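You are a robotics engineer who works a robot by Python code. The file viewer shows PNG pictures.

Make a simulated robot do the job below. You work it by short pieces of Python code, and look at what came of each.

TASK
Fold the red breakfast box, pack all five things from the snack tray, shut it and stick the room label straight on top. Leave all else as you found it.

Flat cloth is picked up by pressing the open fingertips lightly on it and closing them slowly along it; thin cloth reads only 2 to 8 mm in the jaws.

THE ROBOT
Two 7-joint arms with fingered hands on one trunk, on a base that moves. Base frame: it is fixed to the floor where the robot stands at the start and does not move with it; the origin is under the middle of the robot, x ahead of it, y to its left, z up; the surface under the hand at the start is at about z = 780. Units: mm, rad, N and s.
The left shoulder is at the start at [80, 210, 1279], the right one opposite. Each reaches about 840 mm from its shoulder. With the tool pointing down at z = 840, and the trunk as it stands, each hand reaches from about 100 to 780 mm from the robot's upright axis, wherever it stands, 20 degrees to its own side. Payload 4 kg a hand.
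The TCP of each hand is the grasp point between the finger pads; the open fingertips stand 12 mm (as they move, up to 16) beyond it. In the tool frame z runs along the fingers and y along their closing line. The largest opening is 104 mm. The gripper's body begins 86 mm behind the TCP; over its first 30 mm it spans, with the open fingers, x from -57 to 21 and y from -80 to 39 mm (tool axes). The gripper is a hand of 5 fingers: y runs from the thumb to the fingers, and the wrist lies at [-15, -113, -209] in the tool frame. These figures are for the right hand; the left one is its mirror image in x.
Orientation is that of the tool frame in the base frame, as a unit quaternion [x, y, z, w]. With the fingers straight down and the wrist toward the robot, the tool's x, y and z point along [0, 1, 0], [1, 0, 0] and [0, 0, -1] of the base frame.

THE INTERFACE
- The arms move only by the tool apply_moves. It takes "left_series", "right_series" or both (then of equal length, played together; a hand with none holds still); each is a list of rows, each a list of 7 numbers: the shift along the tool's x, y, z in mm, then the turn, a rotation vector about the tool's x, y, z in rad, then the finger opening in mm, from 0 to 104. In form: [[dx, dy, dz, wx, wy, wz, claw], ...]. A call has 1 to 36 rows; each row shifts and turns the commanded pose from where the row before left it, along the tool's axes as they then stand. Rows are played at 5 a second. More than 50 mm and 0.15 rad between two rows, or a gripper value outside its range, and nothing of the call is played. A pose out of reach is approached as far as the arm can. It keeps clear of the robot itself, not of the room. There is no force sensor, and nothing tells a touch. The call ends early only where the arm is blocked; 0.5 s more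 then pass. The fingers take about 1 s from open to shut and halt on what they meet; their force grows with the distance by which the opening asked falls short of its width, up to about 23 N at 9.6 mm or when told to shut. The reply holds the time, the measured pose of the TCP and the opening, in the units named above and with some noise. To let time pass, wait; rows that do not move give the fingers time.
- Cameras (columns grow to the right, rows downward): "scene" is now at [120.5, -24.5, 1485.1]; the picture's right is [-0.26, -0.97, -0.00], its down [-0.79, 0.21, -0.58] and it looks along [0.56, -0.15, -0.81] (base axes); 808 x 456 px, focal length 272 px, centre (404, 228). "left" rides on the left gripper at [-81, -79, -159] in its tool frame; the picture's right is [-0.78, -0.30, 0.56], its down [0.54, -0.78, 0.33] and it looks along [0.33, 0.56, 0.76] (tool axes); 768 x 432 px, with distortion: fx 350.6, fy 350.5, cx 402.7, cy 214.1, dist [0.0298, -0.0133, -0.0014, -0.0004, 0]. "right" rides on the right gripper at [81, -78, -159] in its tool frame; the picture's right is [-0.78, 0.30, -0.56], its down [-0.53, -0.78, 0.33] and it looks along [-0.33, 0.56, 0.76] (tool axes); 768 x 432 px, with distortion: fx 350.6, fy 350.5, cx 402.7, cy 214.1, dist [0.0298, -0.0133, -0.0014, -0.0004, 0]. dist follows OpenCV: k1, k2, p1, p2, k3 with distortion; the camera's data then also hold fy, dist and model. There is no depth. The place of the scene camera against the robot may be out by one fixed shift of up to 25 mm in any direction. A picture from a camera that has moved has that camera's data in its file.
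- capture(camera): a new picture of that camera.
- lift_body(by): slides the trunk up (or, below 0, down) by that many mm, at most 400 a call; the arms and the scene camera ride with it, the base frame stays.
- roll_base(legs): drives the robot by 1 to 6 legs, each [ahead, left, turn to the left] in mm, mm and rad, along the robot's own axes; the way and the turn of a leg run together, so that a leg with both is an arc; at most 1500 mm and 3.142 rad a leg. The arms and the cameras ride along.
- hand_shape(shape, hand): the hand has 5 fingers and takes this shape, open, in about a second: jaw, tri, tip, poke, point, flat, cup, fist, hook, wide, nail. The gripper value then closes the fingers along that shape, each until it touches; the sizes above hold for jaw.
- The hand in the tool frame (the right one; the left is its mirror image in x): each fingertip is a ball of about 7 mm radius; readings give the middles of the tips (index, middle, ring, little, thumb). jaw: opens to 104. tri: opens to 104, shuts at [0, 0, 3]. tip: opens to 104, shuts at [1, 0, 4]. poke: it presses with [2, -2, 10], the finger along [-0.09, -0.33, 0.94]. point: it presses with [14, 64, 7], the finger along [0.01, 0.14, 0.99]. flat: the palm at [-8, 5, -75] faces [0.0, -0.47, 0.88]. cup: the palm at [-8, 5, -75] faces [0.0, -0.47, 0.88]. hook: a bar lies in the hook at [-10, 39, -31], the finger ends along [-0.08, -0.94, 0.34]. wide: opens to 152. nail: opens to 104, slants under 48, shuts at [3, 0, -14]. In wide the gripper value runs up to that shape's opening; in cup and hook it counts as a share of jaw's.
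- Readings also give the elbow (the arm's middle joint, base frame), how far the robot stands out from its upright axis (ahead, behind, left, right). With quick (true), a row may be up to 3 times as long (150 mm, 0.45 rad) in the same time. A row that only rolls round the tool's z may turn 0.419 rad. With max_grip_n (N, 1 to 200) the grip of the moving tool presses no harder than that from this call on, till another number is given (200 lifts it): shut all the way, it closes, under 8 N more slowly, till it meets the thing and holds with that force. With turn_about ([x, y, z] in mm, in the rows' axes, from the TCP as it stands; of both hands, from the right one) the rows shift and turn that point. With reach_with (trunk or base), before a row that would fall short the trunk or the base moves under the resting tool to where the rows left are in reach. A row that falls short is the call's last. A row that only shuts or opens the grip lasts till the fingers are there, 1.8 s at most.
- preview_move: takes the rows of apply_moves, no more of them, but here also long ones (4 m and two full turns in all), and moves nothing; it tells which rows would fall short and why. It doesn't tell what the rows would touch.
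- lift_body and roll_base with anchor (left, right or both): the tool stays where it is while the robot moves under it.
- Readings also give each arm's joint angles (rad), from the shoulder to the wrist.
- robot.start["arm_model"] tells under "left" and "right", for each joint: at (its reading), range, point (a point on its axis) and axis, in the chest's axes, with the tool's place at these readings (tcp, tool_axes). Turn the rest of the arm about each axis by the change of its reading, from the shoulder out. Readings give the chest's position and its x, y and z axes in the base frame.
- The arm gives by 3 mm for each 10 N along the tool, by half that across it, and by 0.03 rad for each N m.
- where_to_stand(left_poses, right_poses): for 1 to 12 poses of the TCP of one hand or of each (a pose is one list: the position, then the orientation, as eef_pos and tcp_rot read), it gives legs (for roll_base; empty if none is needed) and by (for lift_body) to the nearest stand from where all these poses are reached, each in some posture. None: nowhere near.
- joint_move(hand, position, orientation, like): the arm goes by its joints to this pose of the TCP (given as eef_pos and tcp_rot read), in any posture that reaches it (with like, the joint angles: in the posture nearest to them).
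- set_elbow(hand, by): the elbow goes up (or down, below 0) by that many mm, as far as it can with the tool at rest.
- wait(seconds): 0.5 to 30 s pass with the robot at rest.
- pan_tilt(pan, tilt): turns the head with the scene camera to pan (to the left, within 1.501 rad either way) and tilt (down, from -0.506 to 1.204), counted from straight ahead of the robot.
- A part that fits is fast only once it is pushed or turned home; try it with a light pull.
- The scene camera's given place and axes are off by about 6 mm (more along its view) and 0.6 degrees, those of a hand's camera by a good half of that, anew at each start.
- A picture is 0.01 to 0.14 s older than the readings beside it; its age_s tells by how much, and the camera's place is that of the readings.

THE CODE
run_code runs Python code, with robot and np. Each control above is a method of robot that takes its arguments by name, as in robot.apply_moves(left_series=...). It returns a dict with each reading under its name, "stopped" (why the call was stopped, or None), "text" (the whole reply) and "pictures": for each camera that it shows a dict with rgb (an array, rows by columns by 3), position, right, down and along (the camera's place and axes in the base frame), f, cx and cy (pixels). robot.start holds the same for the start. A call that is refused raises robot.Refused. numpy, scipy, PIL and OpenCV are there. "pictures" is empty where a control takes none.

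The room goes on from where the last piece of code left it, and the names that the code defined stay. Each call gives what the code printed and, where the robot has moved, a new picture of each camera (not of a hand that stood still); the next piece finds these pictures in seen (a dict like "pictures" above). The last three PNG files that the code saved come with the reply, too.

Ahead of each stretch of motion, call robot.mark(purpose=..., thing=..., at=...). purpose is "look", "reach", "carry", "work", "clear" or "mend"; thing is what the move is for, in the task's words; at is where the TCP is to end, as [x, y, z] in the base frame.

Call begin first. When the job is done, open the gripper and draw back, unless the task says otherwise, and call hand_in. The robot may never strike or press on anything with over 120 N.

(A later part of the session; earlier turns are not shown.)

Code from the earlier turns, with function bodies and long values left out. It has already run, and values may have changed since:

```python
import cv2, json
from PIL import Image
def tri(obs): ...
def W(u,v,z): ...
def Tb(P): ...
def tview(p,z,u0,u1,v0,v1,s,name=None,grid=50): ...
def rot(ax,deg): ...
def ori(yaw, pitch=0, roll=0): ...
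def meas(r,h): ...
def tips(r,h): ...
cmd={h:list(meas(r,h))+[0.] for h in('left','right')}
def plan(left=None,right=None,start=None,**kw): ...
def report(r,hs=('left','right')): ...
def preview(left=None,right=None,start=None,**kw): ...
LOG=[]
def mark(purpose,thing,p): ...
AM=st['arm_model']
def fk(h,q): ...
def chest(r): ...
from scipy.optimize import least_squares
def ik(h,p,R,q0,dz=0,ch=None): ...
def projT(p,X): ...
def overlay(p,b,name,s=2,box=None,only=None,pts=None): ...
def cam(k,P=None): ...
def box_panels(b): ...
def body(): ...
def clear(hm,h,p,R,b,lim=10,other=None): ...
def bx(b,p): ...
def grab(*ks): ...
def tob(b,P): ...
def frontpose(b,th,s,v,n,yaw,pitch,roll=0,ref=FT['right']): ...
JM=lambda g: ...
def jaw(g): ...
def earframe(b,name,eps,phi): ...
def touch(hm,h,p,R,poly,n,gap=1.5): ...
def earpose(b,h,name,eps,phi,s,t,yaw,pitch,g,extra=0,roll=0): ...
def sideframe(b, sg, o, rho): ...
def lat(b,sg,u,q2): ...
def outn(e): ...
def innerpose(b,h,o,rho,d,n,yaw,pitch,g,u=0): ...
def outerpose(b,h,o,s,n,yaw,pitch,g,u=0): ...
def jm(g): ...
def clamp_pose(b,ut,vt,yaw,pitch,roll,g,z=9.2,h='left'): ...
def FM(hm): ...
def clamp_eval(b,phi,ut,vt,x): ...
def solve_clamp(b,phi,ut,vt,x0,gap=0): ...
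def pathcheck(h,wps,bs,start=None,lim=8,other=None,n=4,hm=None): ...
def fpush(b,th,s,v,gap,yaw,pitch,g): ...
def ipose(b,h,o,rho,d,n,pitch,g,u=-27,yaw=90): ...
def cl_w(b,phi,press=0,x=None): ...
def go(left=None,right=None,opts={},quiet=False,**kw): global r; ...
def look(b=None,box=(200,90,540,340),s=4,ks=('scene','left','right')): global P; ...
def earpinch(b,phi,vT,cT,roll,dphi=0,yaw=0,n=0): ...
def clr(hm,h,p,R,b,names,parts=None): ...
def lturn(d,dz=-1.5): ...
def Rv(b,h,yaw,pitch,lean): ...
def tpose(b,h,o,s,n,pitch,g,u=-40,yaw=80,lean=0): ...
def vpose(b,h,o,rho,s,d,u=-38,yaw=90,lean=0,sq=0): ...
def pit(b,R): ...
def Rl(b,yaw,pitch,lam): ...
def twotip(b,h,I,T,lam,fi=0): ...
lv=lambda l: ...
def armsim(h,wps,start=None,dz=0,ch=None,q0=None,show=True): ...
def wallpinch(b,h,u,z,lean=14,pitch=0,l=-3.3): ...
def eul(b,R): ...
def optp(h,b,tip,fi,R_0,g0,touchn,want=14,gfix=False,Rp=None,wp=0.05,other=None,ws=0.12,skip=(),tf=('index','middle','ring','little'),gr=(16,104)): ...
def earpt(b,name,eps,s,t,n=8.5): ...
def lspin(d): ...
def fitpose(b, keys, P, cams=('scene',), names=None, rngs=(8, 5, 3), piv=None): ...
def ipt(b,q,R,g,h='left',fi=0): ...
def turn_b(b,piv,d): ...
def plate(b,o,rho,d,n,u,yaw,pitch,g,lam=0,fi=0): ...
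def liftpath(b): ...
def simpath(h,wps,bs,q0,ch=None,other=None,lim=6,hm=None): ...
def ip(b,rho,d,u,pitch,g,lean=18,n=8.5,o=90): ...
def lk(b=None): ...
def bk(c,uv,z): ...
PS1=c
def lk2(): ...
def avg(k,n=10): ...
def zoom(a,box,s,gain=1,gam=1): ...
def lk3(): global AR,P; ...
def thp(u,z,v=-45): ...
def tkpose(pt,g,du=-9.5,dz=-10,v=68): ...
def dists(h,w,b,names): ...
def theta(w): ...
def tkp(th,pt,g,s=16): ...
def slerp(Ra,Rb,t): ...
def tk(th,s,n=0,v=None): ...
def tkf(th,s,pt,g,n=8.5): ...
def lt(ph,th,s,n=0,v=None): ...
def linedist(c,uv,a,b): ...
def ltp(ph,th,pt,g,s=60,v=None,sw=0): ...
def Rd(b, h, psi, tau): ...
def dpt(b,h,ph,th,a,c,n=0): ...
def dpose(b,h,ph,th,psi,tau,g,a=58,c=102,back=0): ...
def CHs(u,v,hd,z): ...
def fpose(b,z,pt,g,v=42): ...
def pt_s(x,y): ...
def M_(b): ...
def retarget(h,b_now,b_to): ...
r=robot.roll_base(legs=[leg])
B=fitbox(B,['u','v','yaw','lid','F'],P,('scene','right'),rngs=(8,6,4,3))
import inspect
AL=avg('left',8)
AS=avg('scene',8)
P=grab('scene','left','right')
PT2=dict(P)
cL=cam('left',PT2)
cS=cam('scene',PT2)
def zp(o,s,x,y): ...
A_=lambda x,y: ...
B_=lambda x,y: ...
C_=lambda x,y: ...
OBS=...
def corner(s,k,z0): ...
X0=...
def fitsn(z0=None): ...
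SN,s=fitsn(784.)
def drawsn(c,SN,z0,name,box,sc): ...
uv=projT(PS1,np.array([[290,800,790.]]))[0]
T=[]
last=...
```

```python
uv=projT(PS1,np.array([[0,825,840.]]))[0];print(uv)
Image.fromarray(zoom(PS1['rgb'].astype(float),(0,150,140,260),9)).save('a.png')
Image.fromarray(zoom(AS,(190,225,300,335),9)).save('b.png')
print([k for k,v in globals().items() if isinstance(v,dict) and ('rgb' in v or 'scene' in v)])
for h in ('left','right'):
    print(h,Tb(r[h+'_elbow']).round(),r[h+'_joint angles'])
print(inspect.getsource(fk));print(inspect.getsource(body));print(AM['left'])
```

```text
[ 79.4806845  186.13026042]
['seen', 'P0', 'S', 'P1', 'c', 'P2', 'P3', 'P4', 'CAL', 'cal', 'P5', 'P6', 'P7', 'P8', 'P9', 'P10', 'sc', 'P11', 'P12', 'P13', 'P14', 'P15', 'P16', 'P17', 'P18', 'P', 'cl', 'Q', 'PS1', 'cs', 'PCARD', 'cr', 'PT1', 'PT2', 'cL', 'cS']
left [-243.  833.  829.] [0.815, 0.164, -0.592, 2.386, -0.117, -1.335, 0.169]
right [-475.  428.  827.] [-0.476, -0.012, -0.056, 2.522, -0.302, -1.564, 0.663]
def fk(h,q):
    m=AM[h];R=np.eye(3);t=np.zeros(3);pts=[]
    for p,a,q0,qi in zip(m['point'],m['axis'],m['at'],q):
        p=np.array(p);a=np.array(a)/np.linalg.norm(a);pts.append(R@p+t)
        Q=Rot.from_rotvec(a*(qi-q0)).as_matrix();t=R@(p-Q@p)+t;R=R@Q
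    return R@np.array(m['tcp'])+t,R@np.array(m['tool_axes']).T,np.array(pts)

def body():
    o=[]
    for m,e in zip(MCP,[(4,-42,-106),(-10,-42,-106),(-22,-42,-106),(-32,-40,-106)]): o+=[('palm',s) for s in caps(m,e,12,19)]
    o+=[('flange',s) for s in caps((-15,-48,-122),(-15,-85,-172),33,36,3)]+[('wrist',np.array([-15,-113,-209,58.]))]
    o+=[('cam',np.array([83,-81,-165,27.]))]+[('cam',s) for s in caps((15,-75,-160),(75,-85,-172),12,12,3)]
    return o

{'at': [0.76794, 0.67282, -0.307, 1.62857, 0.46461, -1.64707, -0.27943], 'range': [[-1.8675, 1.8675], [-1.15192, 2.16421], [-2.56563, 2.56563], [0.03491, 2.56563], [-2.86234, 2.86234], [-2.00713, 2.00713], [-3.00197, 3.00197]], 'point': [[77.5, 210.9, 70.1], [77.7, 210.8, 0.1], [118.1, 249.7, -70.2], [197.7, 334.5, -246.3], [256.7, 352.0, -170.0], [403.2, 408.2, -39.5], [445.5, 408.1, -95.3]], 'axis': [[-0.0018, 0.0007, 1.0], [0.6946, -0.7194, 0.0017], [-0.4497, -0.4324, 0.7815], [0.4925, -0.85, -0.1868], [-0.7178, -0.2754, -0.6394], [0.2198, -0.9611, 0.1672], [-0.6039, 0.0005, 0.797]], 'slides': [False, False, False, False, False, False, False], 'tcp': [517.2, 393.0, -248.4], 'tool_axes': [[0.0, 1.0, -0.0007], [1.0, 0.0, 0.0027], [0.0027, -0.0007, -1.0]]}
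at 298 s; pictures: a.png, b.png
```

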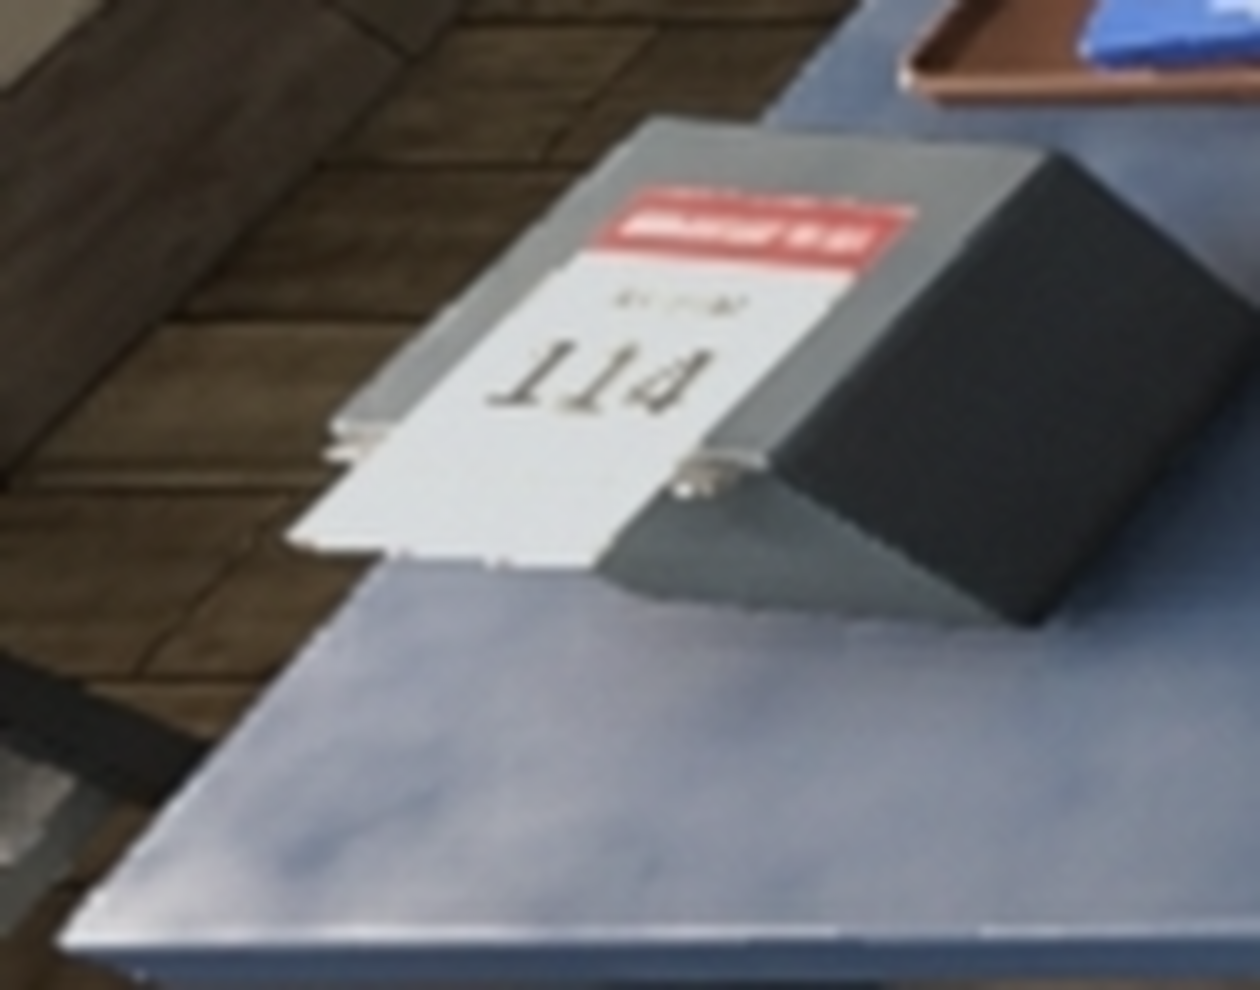

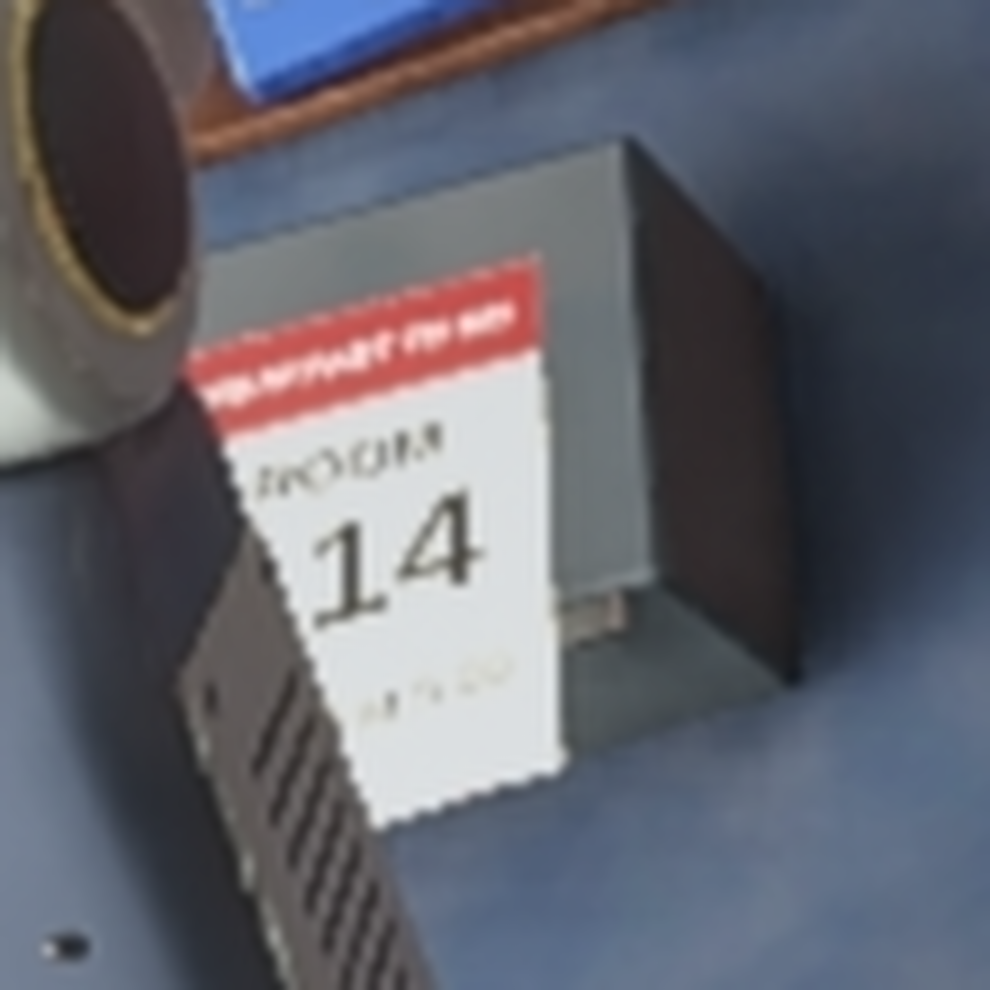

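```python
a_=lambda x,y:(PS1,zp((0,150),9,x,y));b_=lambda x,y:(cS,zp((190,225),9,x,y))
for n,o in {'disp far-right top':[a_(1055,148),b_(628,135)],'disp near-right top':[a_(770,465),b_(657,585)],'disp near-right foot':[a_(1035,628),b_(803,685)],'label far-right':[a_(918,207),b_(541,255)],'label near-right':[a_(595,570),b_(568,772)]}.items():
    X,e=tri(o);print(n,Tb(X).round(1),np.round(e,1))
for n,uv in {'disp far-left':(650,115),'disp near-left':(330,425),'label far-left':(642,185),'label near-left':(285,543)}.items():
    print(n,bk(PS1,zp((0,150),9,*uv),860).round(1))
q=np.array(r['left_joint angles']);c,C=chest(r);print((c+fk('left',q)[2]@C.T).round())
for dz in (0,40,70,100):
    print('dz',dz);q=np.array(r['left_joint angles'])
    for n,p,y in(('blue',(189,790,796),7),('green',(288,747,796),-55),('orange',(315,855,796),-28),('yellow',(396,767,796),0),('purple',(393,832,796),-14)):
        q1,e,J=ik('left',np.array(p,float),ori(y),q,dz);print(' ',n,round(e,1),q1.round(2),J[3].round(),J[4].round(),J[5].round())
```

```text
disp far-right top [ 49.8 750.9 855.9] [1.2 1.2]
disp near-right top [-55.5 764.7 853.4] [0.3 0.3]
disp near-right foot [-55.6 763.  783.6] [0.9 0.9]
label far-right [ 26.8 772.4 857.5] [0.9 0.9]
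label near-right [-86.3 786.8 853.7] [0.5 0.5]
disp far-left [ 57.7 858.9 860. ]
disp near-left [-47.1 869.8 860. ]
label far-left [ 32.1 844.7 860. ]
label near-left [-82.7 855.3 860. ]
[[-270.  812. 1199.]
 [-270.  812. 1129.]
 [-256.  817. 1040.]
 [-244.  834.  830.]
 [-207.  817.  919.]
 [ -94.  778. 1085.]
 [ -29.  774. 1060.]]
dz 0
  blue 0.0 [ 0.77  0.42 -0.5   1.7   0.01 -1.45  0.32] [-173.  855.  847.] [-101.  833.  909.] [  75.  791. 1005.]
  green 0.0 [ 0.65  0.89 -0.3   0.91  0.75 -1.38 -0.92] [-54. 863. 925.] [ 35. 855. 964.] [ 235.  849. 1005.]
  orange 0.0 [ 0.8   0.88 -0.3   0.93  0.6  -1.25 -0.62] [-66. 894. 923.] [ 24. 899. 963.] [ 222.  922. 1005.]
  yellow 0.0 [ 0.48  1.09 -0.35  0.55  0.21 -0.97  0.17] [-13. 829. 974.] [ 81. 810. 997.] [ 283.  782. 1005.]
  purple 0.0 [ 0.61  1.12 -0.25  0.48  0.44 -0.97 -0.37] [-13. 861. 981.] [  83.  862. 1002.] [ 286.  874. 1005.]
dz 40
  blue 0.0 [ 0.79  0.35 -0.52  1.63 -0.02 -1.32  0.32] [-193.  850.  881.] [-112.  830.  933.] [  75.  791. 1005.]
  green 0.0 [ 0.64  0.86 -0.3   0.84  0.75 -1.29 -0.99] [-61. 859. 957.] [ 32. 853. 986.] [ 235.  849. 1005.]
  orange 0.0 [ 0.79  0.85 -0.31  0.85  0.61 -1.15 -0.68] [-73. 890. 955.] [ 20. 897. 985.] [ 222.  922. 1005.]
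  yellow 0.0 [ 0.47  1.08 -0.35  0.44  0.21 -0.85  0.16] [ -15.  825. 1010.] [  81.  807. 1021.] [ 283.  782. 1005.]
  purple 0.1 [ 0.59  1.11 -0.23  0.36  0.45 -0.86 -0.42] [ -13.  856. 1018.] [  84.  859. 1027.] [ 286.  874. 1005.]
dz 70
  blue 0.0 [ 0.8   0.31 -0.53  1.57 -0.04 -1.22  0.32] [-204.  847.  907.] [-119.  828.  952.] [  75.  791. 1005.]
  green 0.0 [ 0.63  0.84 -0.28  0.76  0.76 -1.22 -1.05] [-65. 856. 983.] [  31.  851. 1004.] [ 235.  849. 1005.]
  orange 0.0 [ 0.78  0.83 -0.3   0.78  0.63 -1.07 -0.72] [-76. 886. 982.] [  20.  895. 1002.] [ 222.  922. 1005.]
  yellow 0.1 [ 0.44  1.08 -0.34  0.32  0.21 -0.75  0.15] [ -14.  819. 1041.] [  83.  803. 1043.] [ 282.  782. 1005.]
  purple 0.1 [ 0.57  1.13 -0.17  0.21  0.46 -0.75 -0.49] [  -9.  849. 1054.] [  88.  855. 1051.] [ 286.  874. 1005.]
dz 100
  blue 0.0 [ 0.81  0.28 -0.53  1.5  -0.06 -1.12  0.32] [-213.  844.  935.] [-124.  826.  971.] [  75.  791. 1005.]
  green 0.0 [ 0.61  0.83 -0.26  0.67  0.76 -1.15 -1.12] [ -65.  851. 1012.] [  32.  847. 1023.] [ 235.  849. 1005.]
  orange 0.0 [ 0.76  0.82 -0.28  0.69  0.64 -0.99 -0.78] [ -76.  882. 1010.] [  21.  892. 1022.] [ 222.  922. 1005.]
  yellow 0.1 [ 0.41  1.13 -0.3   0.12  0.21 -0.6   0.12] [  -7.  808. 1083.] [  90.  796. 1071.] [ 282.  782. 1005.]
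  purple 3.3 [ 0.55  1.16 -0.09  0.05  0.44 -0.62 -0.58] [  -5.  843. 1091.] [  92.  852. 1076.] [ 282.  873. 1005.]
at 298 s; pictures: none, as the robot has not moved
```

```python
print({k:round(v,1) for k,v in B.items()})
for g in (40,62):
  for v in (34,-48):
    for u in (-25,-15,-5,5,15,25):
        R=ori(B['yaw']);p=bx(B,(u,v,13.5))
        print(g,v,u,[c for c in clear(jm(g),'left',p,R,B,14) if 'base' not in c and 'TABLE' not in c])
print(list(box_panels(B)))
```

```text
{'u': 18.5, 'v': 448.8, 'z': 781.3, 'yaw': -23.3, 'B': 89.5, 'lid': -2.7, 'DR': 65, 'BR': 90, 'tuck': 58, 'pitch': 0, 'roll': 0, 'R': 90, 'Ri': 180, 'BL': 87, 'DL': 57, 'F': 85.8, 'FL': 87, 'FR': 90, 'L': 90, 'Li': 180}
40 34 -25 ['thenar/F 4']
40 34 -15 ['thenar/F 14']
40 34 -5 []
40 34 5 []
40 34 15 ['middle/B 6']
40 34 25 ['middle/B -4', 'palm/lid 11']
40 -48 -25 ['thenar/F 4']
40 -48 -15 ['thenar/F 14']
40 -48 -5 []
40 -48 5 []
40 -48 15 ['middle/B 6']
40 -48 25 ['middle/B -4', 'palm/lid 11']
62 34 -25 ['thenar/F -2']
62 34 -15 ['thenar/F 8']
62 34 -5 []
62 34 5 ['middle/B 10']
62 34 15 ['middle/B -0']
62 34 25 ['middle/B -10', 'middle/lid 10']
62 -48 -25 ['thenar/F -2']
62 -48 -15 ['thenar/F 8']
62 -48 -5 []
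62 -48 5 ['middle/B 10']
62 -48 15 ['middle/B -0']
62 -48 25 ['middle/B -10', 'middle/lid 10']
['base', 'slot0', 'slot1', 'slot2', 'slot3', 'F', 'FR', 'FL', 'B', 'BL', 'BR', 'lid', 'tuck', 'DL', 'DR', 'L', 'Li', 'R', 'Ri']
at 298 s; pictures: none, as the robot has not moved
```

```python
def sp(n,a=0,b=0,z=796.):  # point on a snack: a along the closing line, b to its left
    s=SN[n];return np.r_[s[:2],0]+rot('z',s[2])@np.array([a,b,z])
Rb=ori(SN['blue'][2]);pb=sp('blue',3.5,-24,822)
RW=Rd(B,'right',-70,30);pw=bx(B,(0,-232,185))
st={h:[cmd[h][0]+[0,0,60],cmd[h][1],cmd[h][2]] for h in cmd}
wr=[(bx(B,(-105,-190,205)),slerp(st['right'][1],RW,.55),20),(pw,RW,0)]
pathcheck('right',wr,[B,B],start=st['right'],lim=25)
print(ik('right',pw,RW,np.array(r['right_joint angles']),60)[:2], r['trunk travel left (down, up)'])
```

```text
0 [-153.  316.  986.] 20 [] ik 0.0 [ 0.08  0.3   0.49  2.42  0.73 -1.89  0.43]
1 [-73. 236. 966.] 0 [] ik 0.0 [ 0.1   0.43  0.56  1.92  0.82 -1.67  0.39]
(array([ 0.09093631,  0.27481294,  0.54654633,  1.84315453,  0.89165689,
       -1.50221986,  0.2577064 ]), np.float64(0.014078837521540736)) [-503.0, 337.0]
at 298 s; pictures: none, as the robot has not moved
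```

```python
mark('reach','oat biscuits on the snack tray',sp('blue',3.5,-24,796))
r=robot.lift_body(by=60)
for h in cmd: cmd[h]=list(meas(r,h))+[cmd[h][2]]
print(cmd['left'][0],cmd['right'][0],chest(r)[0])
wl=[(sp('blue',-8,-28,885),slerp(cmd['left'][1],Rb,.8),60),(pb,Rb,60,25)]
wr=[(bx(B,(-105,-190,205)),slerp(cmd['right'][1],RW,.55),20),(pw,RW,0)]
go(wl,wr)
look(B,ks=('scene',))
drawsn(cam('left',P),SN,784,'l.png',(150,60,650,400),3)
```

```text
[ 111.07828038  750.20491576 1025.4       ] [-127.63619315  421.6316665   986.8       ] [-431.46789741  653.98799951 1186.1       ]
rows 7
t 300.2 stopped None
left tcp [134.9 763.4 987.8] err [-57.6 -29.7 165.8] roterr [  0.8 -26.3  -8.3] gap 76.0 q [0.826, 0.19, -0.546, 2.26, -0.07, -1.332, 0.171] elbow [-237.  836.  891.]
   tips [[176.5, 756.8, 1004.1], [177.2, 773.3, 1003.5], [177.2, 791.4, 1007.3], [171.0, 804.7, 1020.4], [96.3, 764.5, 964.4]]
   tool [[-5.7, 44.6, 3.9], [10.8, 44.7, 4.5], [28.9, 46.0, 0.7], [41.9, 46.0, -14.0], [0.3, -45.0, 3.9]]
right tcp [-130.1  421.8  988.7] err [-56.9 186.1  22.4] roterr [-38.4  13.4   1.3] gap 38.8 q [-0.452, -0.002, -0.082, 2.524, -0.304, -1.576, 0.66] elbow [-471.  429.  886.]
   tips [[-104.6, 411.9, 993.7], [-113.1, 398.3, 988.8], [-122.3, 383.9, 986.5], [-132.4, 368.1, 991.5], [-149.2, 437.3, 979.1]]
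   tool [[6.1, 26.8, 4.6], [-10.6, 26.8, 3.4], [-27.4, 27.4, -0.6], [-43.1, 30.0, -11.7], [-0.1, -26.2, 3.1]]
at 300 s; pictures: scene, right, left, s.png, l.png
```

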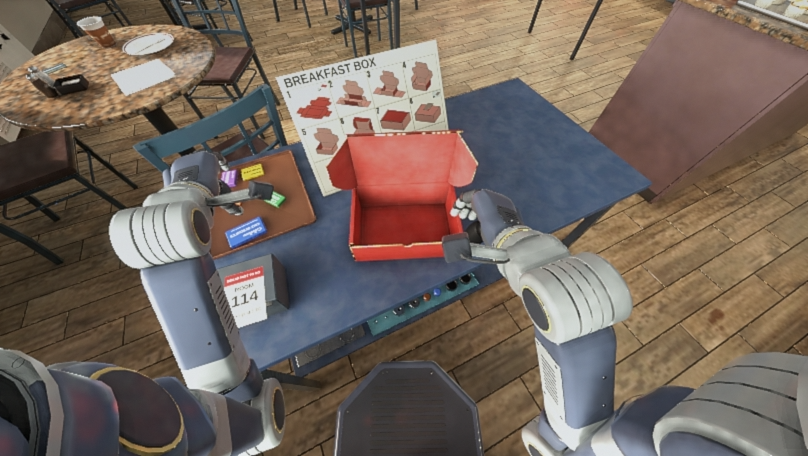

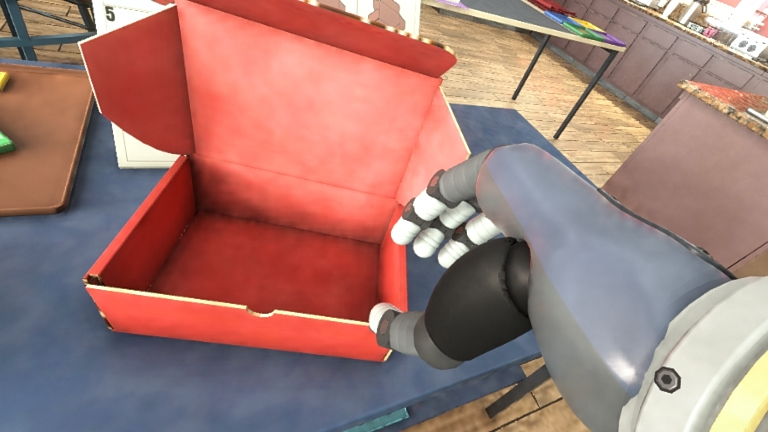

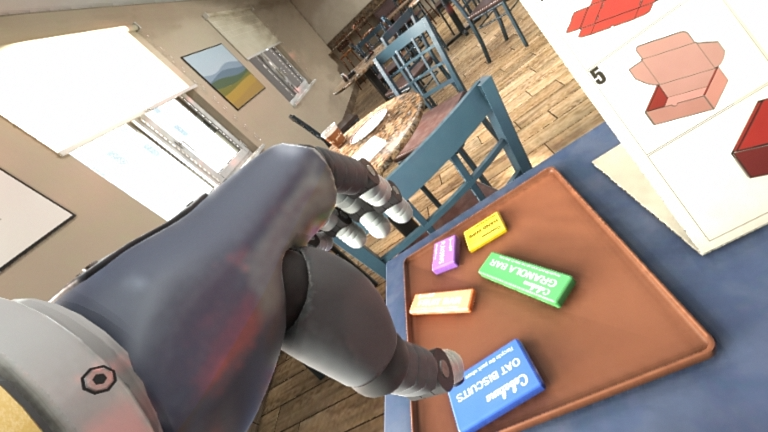

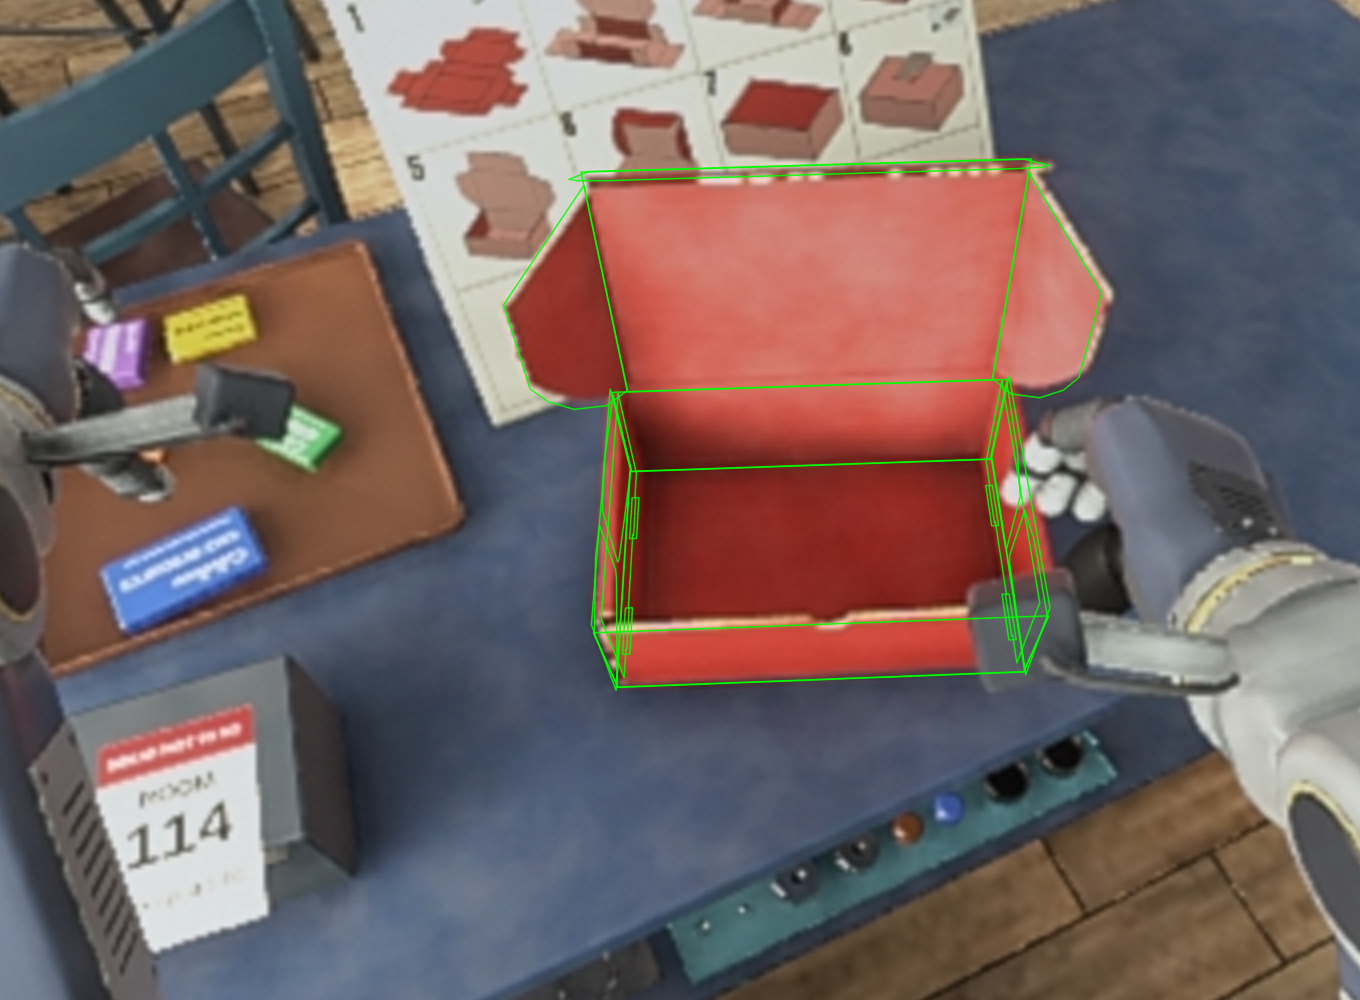

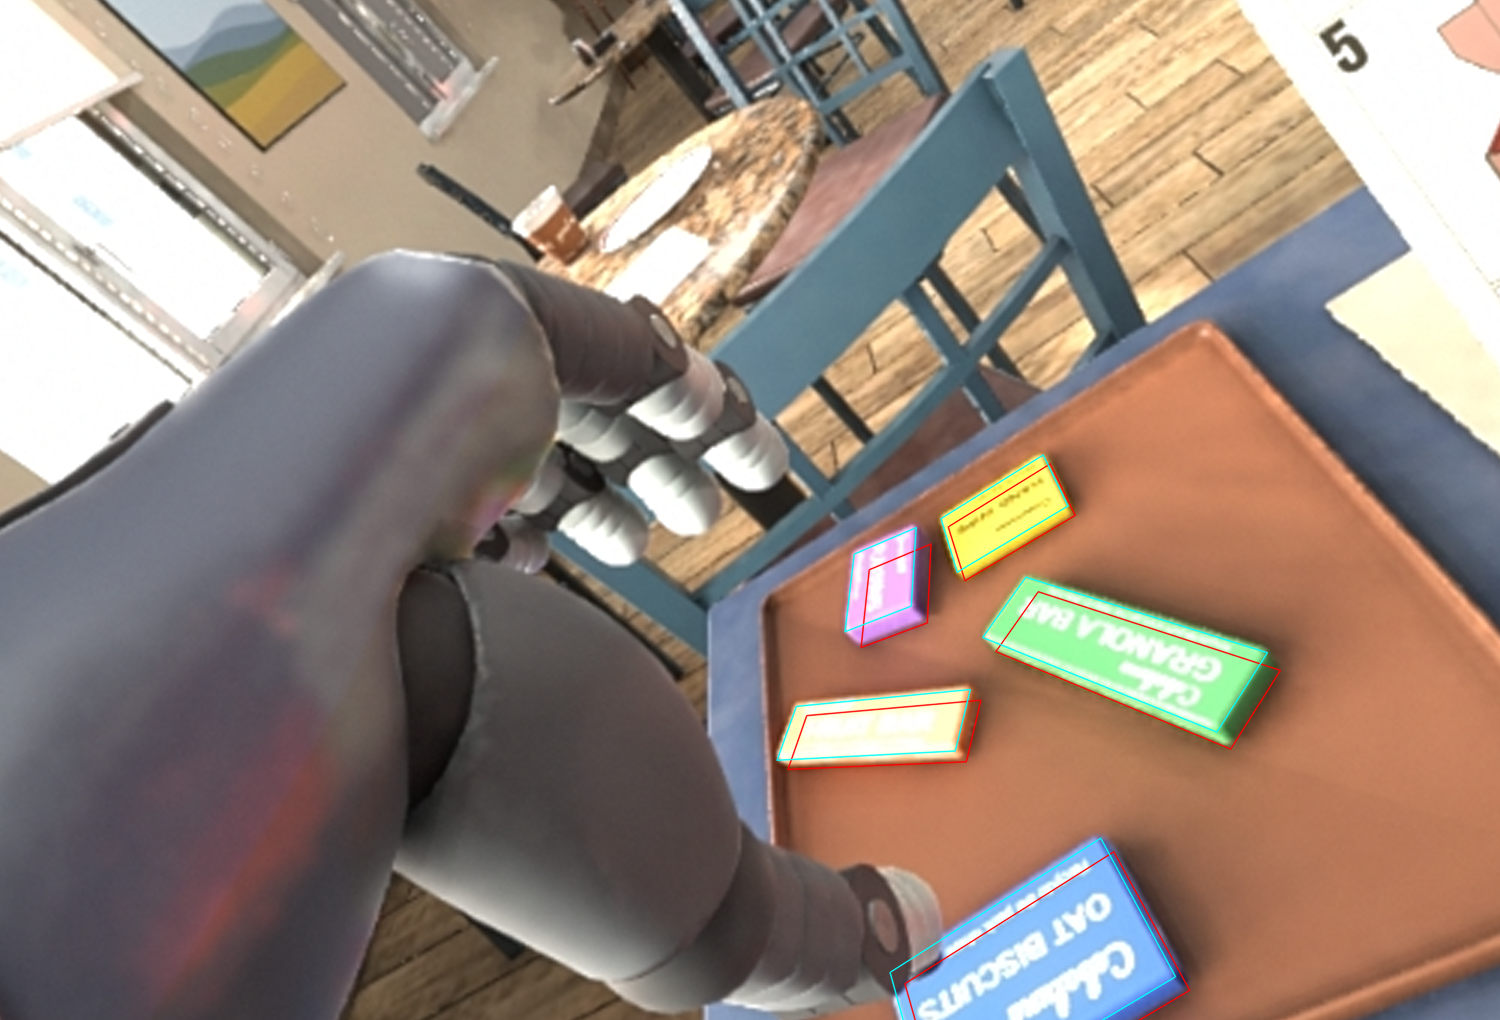

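```python
print(r['text'][:1500])
cmd['left']=list(meas(r,'left'))+[76.];cmd['right']=list(meas(r,'right'))+[39.]
print(tob(B,cmd['right'][0]))
for first in ((-95,-110,190),(-100,-130,185),(-90,-140,195)):
    wr=[(bx(B,first),slerp(cmd['right'][1],RW,.2),30),(bx(B,(-60,-215,190)),slerp(cmd['right'][1],RW,.7),10),(pw,RW,0)]
    pathcheck('right',wr,[B,B,B],lim=25)
    preview(right=wr)
overlay(cam('right',P),B,'r.png',2)
```

```text
time_s: 300.2
left_eef_pos: [869.2, 53.4, 987.8]
left_tcp_rot: [0.804, 0.55, 0.125, 0.19]
left_finger_gap: 76.0
left_shape: jaw
left_fingertips: [[-5.7, 44.6, 3.9], [10.8, 44.7, 4.5], [28.9, 46.0, 0.7], [41.9, 46.0, -14.0], [0.3, -45.0, 3.9]]
left_joint angles: [0.826, 0.19, -0.546, 2.26, -0.07, -1.332, 0.171]
left_elbow: [544.2, 248.0, 891.2]
right_eef_pos: [503.7, -177.6, 988.7]
right_tcp_rot: [0.926, 0.303, 0.216, 0.069]
right_finger_gap: 38.8
right_shape: jaw
right_fingertips: [[6.1, 26.8, 4.6], [-10.6, 26.8, 3.4], [-27.4, 27.4, -0.6], [-43.1, 30.0, -11.7], [-0.1, -26.2, 3.1]]
right_joint angles: [-0.452, -0.002, -0.082, 2.524, -0.304, -1.576, 0.66]
right_elbow: [185.5, -54.6, 886.5]
right hand out of reach, approached as far as the arm can: row 1 (row 1: the arm would meet the robot's body; short by 35.0 mm and 0.105 rad)
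left joints allow a turn about the tool's z of: [4.363, -3.84]
right joints allow a turn about the tool's z of: [0.524, 0.0]
trunk travel left (down, up): [-563.0, 277.0]
robot x, y, heading: [299.0, 143.9, -0.788]
stands out: [518.0, 270.0, 403.0, 296.0]
chest position: [299.2, 143.4, 1186.1]
chest axes: [[0.705, -0.7092, -0.0011], [0.7092, 0.705, -0.0001], [0.0009, -0.0007, 1.0]]
head pan, tilt: [0.0, 1.0]
[-125.83312061  -83.60166127  207.4       ]
0 [-112.  385.  971.] 30 [] ik 0.0 [-0.27 -0.06  0.11  2.43  0.09 -1.38  0.55]
1 [-122.  275.  971.] 10 [] ik 0.0 [ 0.12  0.11  0.47  2.14  0.82 -1.53  0.25]
2 [-73. 236. 966.] 0 [] ik 0.0 [ 0.14  0.28  0.49  1.84  0.9  -1.5   0.27]
6 every row is in reach
right fingertips at the last pose, as now bent (base frame): [[512.0, -394.0, 969.0], [504.0, -397.0, 955.0], [494.0, -404.0, 942.0], [479.0, -414.0, 935.0], [485.0, -348.0, 965.0]]
0 [-125.  369.  966.] 30 [] ik 0.0 [-0.21 -0.11  0.18  2.44  0.2  -1.36  0.47]
1 [-122.  275.  971.] 10 [] ik 0.0 [ 0.11  0.11  0.48  2.14  0.82 -1.53  0.25]
2 [-73. 236. 966.] 0 [] ik 0.0 [ 0.13  0.28  0.49  1.84  0.9  -1.5   0.27]
6 every row is in reach
right fingertips at the last pose, as now bent (base frame): [[512.0, -394.0, 969.0], [505.0, -398.0, 955.0], [494.0, -404.0, 942.0], [479.0, -414.0, 935.0], [485.0, -348.0, 965.0]]
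0 [-120.  356.  976.] 30 [] ik 0.0 [-0.17 -0.02  0.2   2.43  0.25 -1.44  0.43]
1 [-122.  275.  971.] 10 [] ik 0.0 [ 0.11  0.11  0.48  2.14  0.82 -1.53  0.25]
2 [-73. 236. 966.] 0 [] ik 0.0 [ 0.13  0.28  0.5   1.84  0.9  -1.5   0.27]
7 every row is in reach
right fingertips at the last pose, as now bent (base frame): [[512.0, -394.0, 969.0], [504.0, -398.0, 955.0], [494.0, -404.0, 942.0], [479.0, -414.0, 935.0], [485.0, -348.0, 965.0]]
at 300 s; pictures: scene, r.png
```

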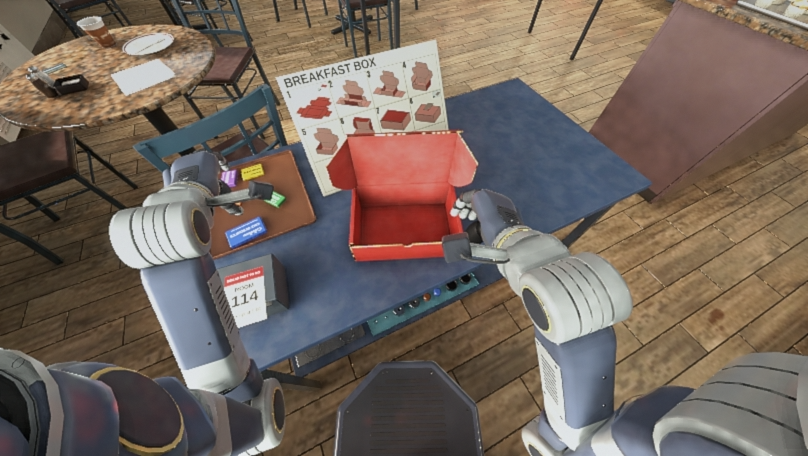

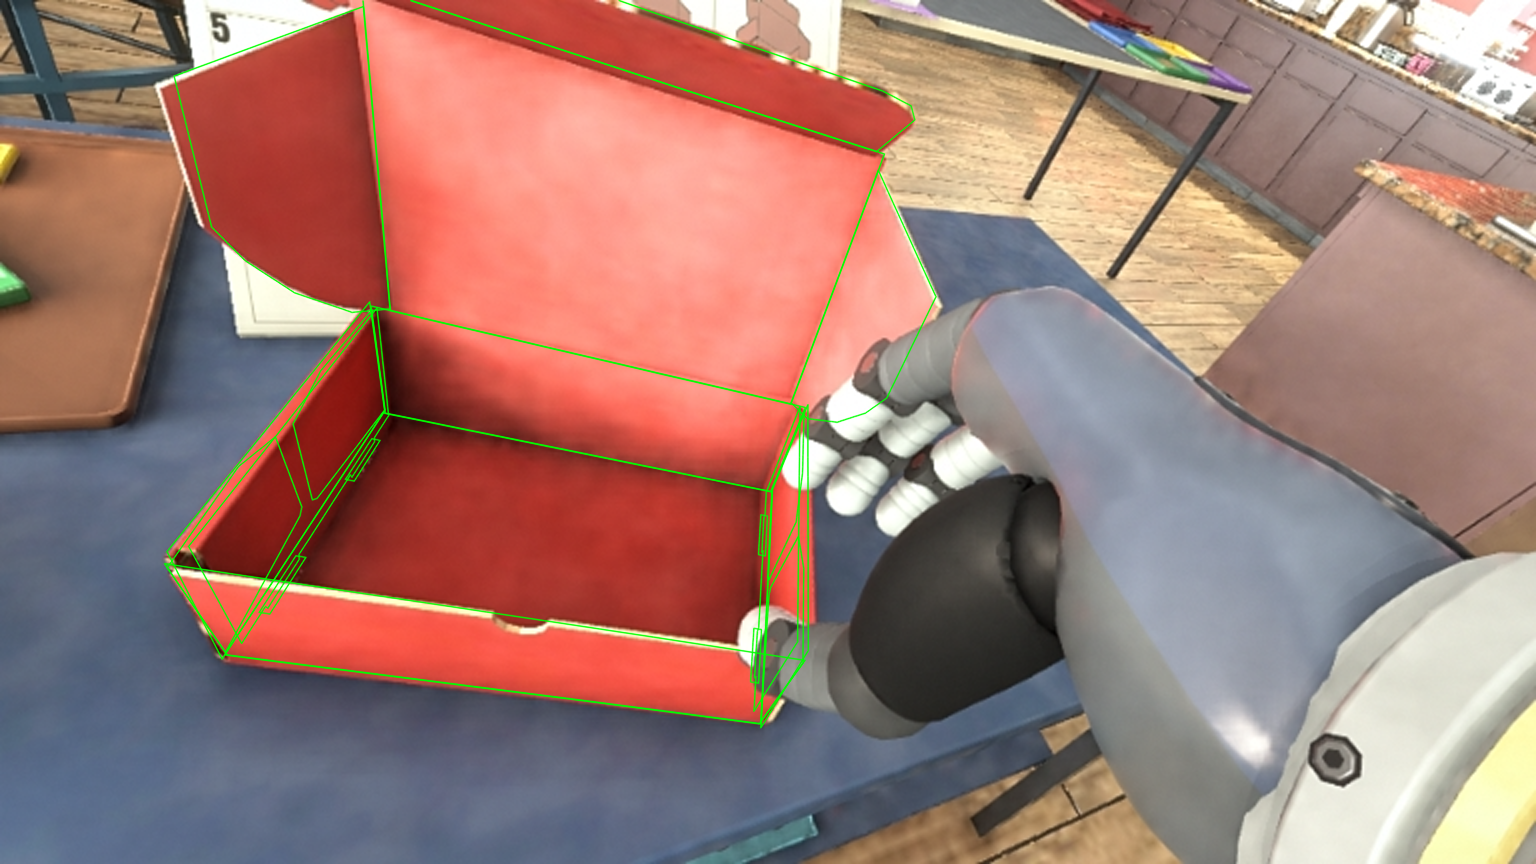

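```python
def go(left=None,right=None,opts={},quiet=False,**kw):
    global r
    poses,rows,n=plan(left,right,**kw)
    for h in rows:
        last=cmd[h][2];end=rows[h][-1][6]
        for i,row in enumerate(rows[h]):
            g=row[6];rest=[x[6] for x in rows[h][i:]]
            if abs(g-last)>=3.05: last=end if max(abs(x-end) for x in rest)<3.05 else g
            row[6]=round(float(last),2);poses[h][i]=(poses[h][i][0],poses[h][i][1],row[6])
    k=int(np.ceil(n/36));edges=np.linspace(0,n,k+1).round().astype(int)
    x=robot.preview_move(**{h+'_series':v[:edges[1]] for h,v in rows.items()})
    if 'every row is in reach' not in x['text'] or 'short' in x['text']: raise RuntimeError('preview: '+x['text'])
    for a,b in zip(edges[:-1],edges[1:]):
        r=robot.apply_moves(**{h+'_series':v[a:b] for h,v in rows.items()},**opts)
        for h in rows: cmd[h]=list(poses[h][b-1])
        if r['stopped'] or 'out of reach' in r['text']:
            print(r['text']);report(r,list(rows));raise RuntimeError('stopped or short: resync cmd')
    LOG.append(r)
    if not quiet: print('rows',n);report(r,list(rows))
    return r
wl=[(sp('blue',-8,-28,885),slerp(cmd['left'][1],Rb,.8),60),(pb,Rb,60,25)]
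wr=[(bx(B,(-95,-112,190)),slerp(cmd['right'][1],RW,.2),30),(bx(B,(-60,-215,190)),slerp(cmd['right'][1],RW,.7),10),(pw,RW,0)]
go(wl,wr)
P=grab('scene','left','right')
def tipov(k,h,name,box,sc,drop=None,SNs=None):
    c=cam(k,P);drawsn(c,SNs or SN,784,name,(0,0,768,456),sc);im=np.array(Image.open(name))
    t=tips(r,h)
    for q in t:
        uv=(projT(c,q)[0]+.5)*sc-.5;d=np.linalg.norm(W(*q)-c['position']);cv2.circle(im,tuple(uv.round().astype(int).tolist()),int(7*c['f']/d*sc),(0,255,0),1,cv2.LINE_AA)
        if drop:
            a=np.linspace(0,6.283,20);uv=(projT(c,np.c_[q[0]+7*np.cos(a),q[1]+7*np.sin(a),np.full(20,drop)])+.5)*sc-.5
            cv2.polylines(im,[np.round(uv*8).astype(np.int32)],True,(255,255,255),1,cv2.LINE_AA,3)
    Image.fromarray(im[int(box[1]*sc):int(box[3]*sc),int(box[0]*sc):int(box[2]*sc)]).save(name)
tipov('left','left','l.png',(300,150,600,432),4,791)
```

```text
rows 6
t 302.0 stopped None
left tcp [191.5 792.4 821.5] err [-1.  -0.7 -0.5] roterr [-0.1  0.3 -0. ] gap 59.0 q [0.792, 0.367, -0.504, 1.641, -0.005, -1.346, 0.305] elbow [-188.  850.  903.]
   tips [[228.9, 791.2, 817.5], [226.8, 808.0, 817.3], [225.8, 825.0, 820.1], [226.4, 838.0, 833.5], [154.0, 787.5, 818.6]]
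   tool [[-5.8, 37.0, 3.8], [11.1, 37.0, 4.0], [28.1, 38.0, 1.2], [40.9, 40.2, -12.3], [-0.2, -37.8, 3.1]]
right tcp [-74.1 235.3 966.2] err [-0.9 -0.4 -0.1] roterr [ 0.1  0.  -0.2] gap 0.1 q [0.131, 0.262, 0.499, 1.857, 0.904, -1.494, 0.274] elbow [-393.  405.  893.]
   tips [[-66.3, 237.4, 968.9], [-72.9, 231.7, 954.5], [-80.2, 223.8, 941.4], [-91.8, 208.1, 934.4], [-77.8, 242.5, 965.1]]
   tool [[5.8, 4.2, 4.6], [-11.0, 3.4, 4.3], [-27.7, 3.6, 1.5], [-43.5, 6.0, -11.8], [0.4, -7.6, 2.9]]
at 302 s; pictures: scene, right, left, l.png
```

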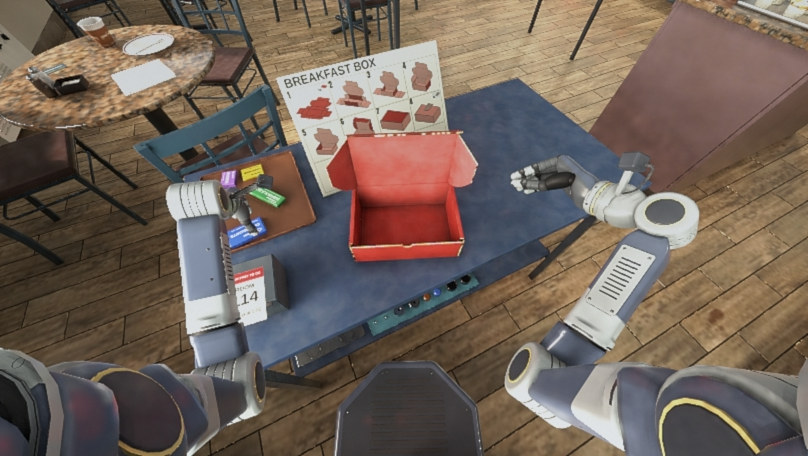

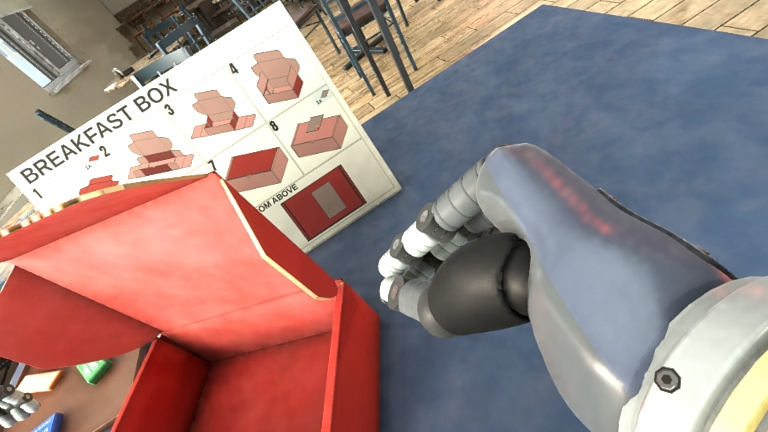

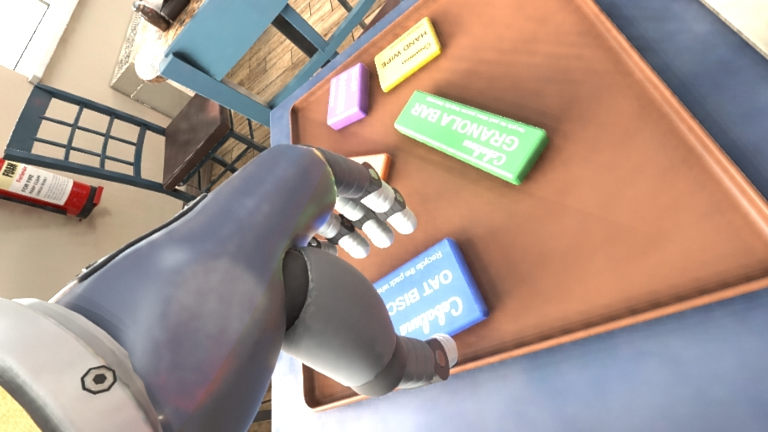

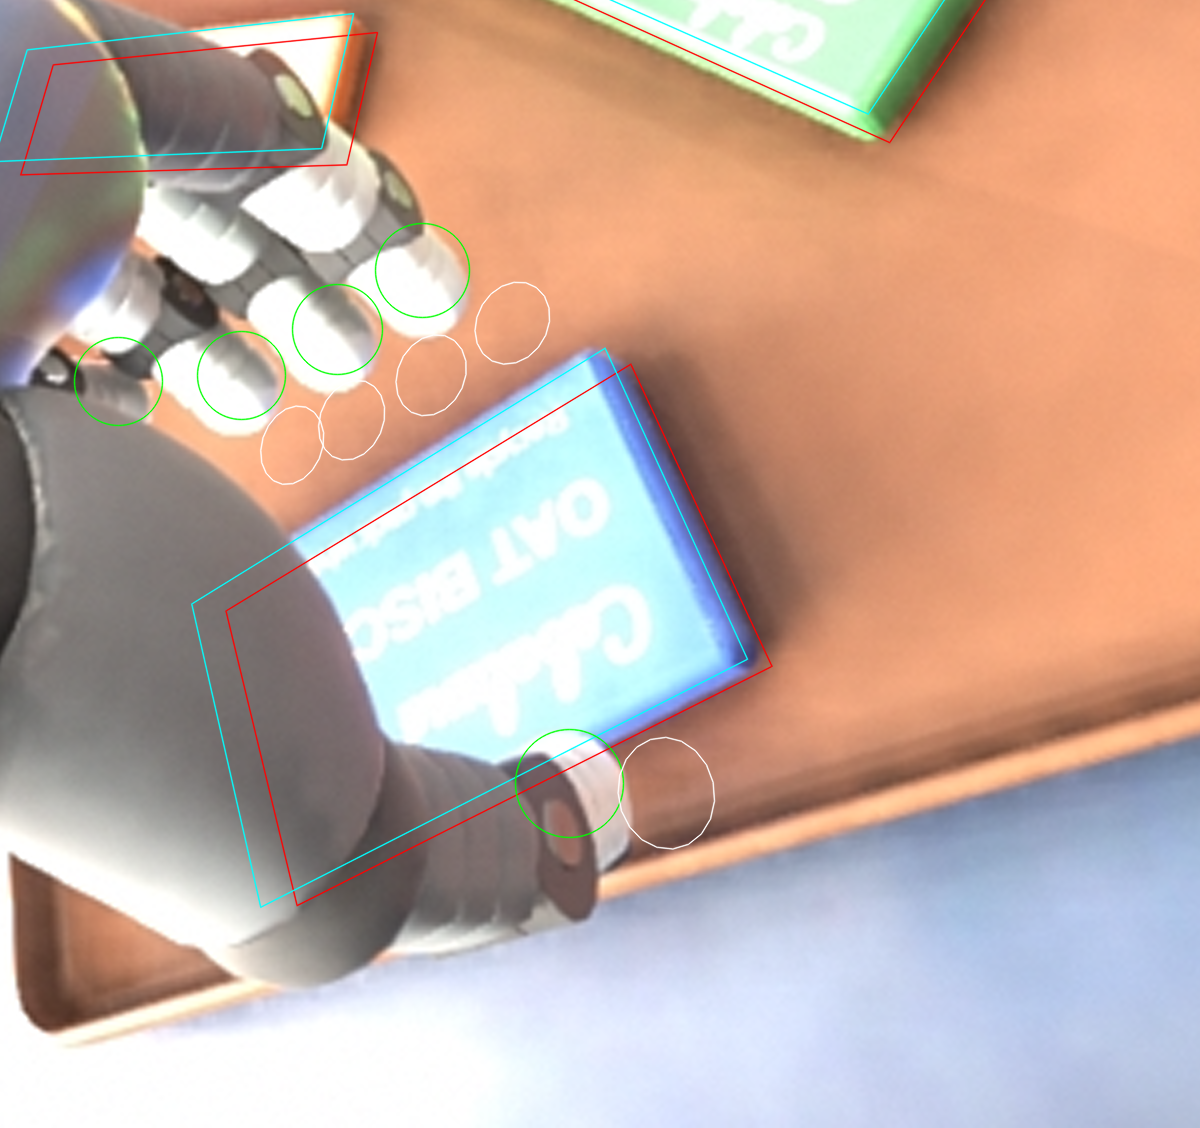

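```python
PT3=dict(P);AL3=avg('left',6)
Image.fromarray(zoom(AL3,(315,5,565,195),6,.9)).save('a.png')
Image.fromarray(zoom(AL3,(360,220,520,380),7,.9)).save('b.png')
```

```text
at 302 s; pictures: a.png, b.png
```

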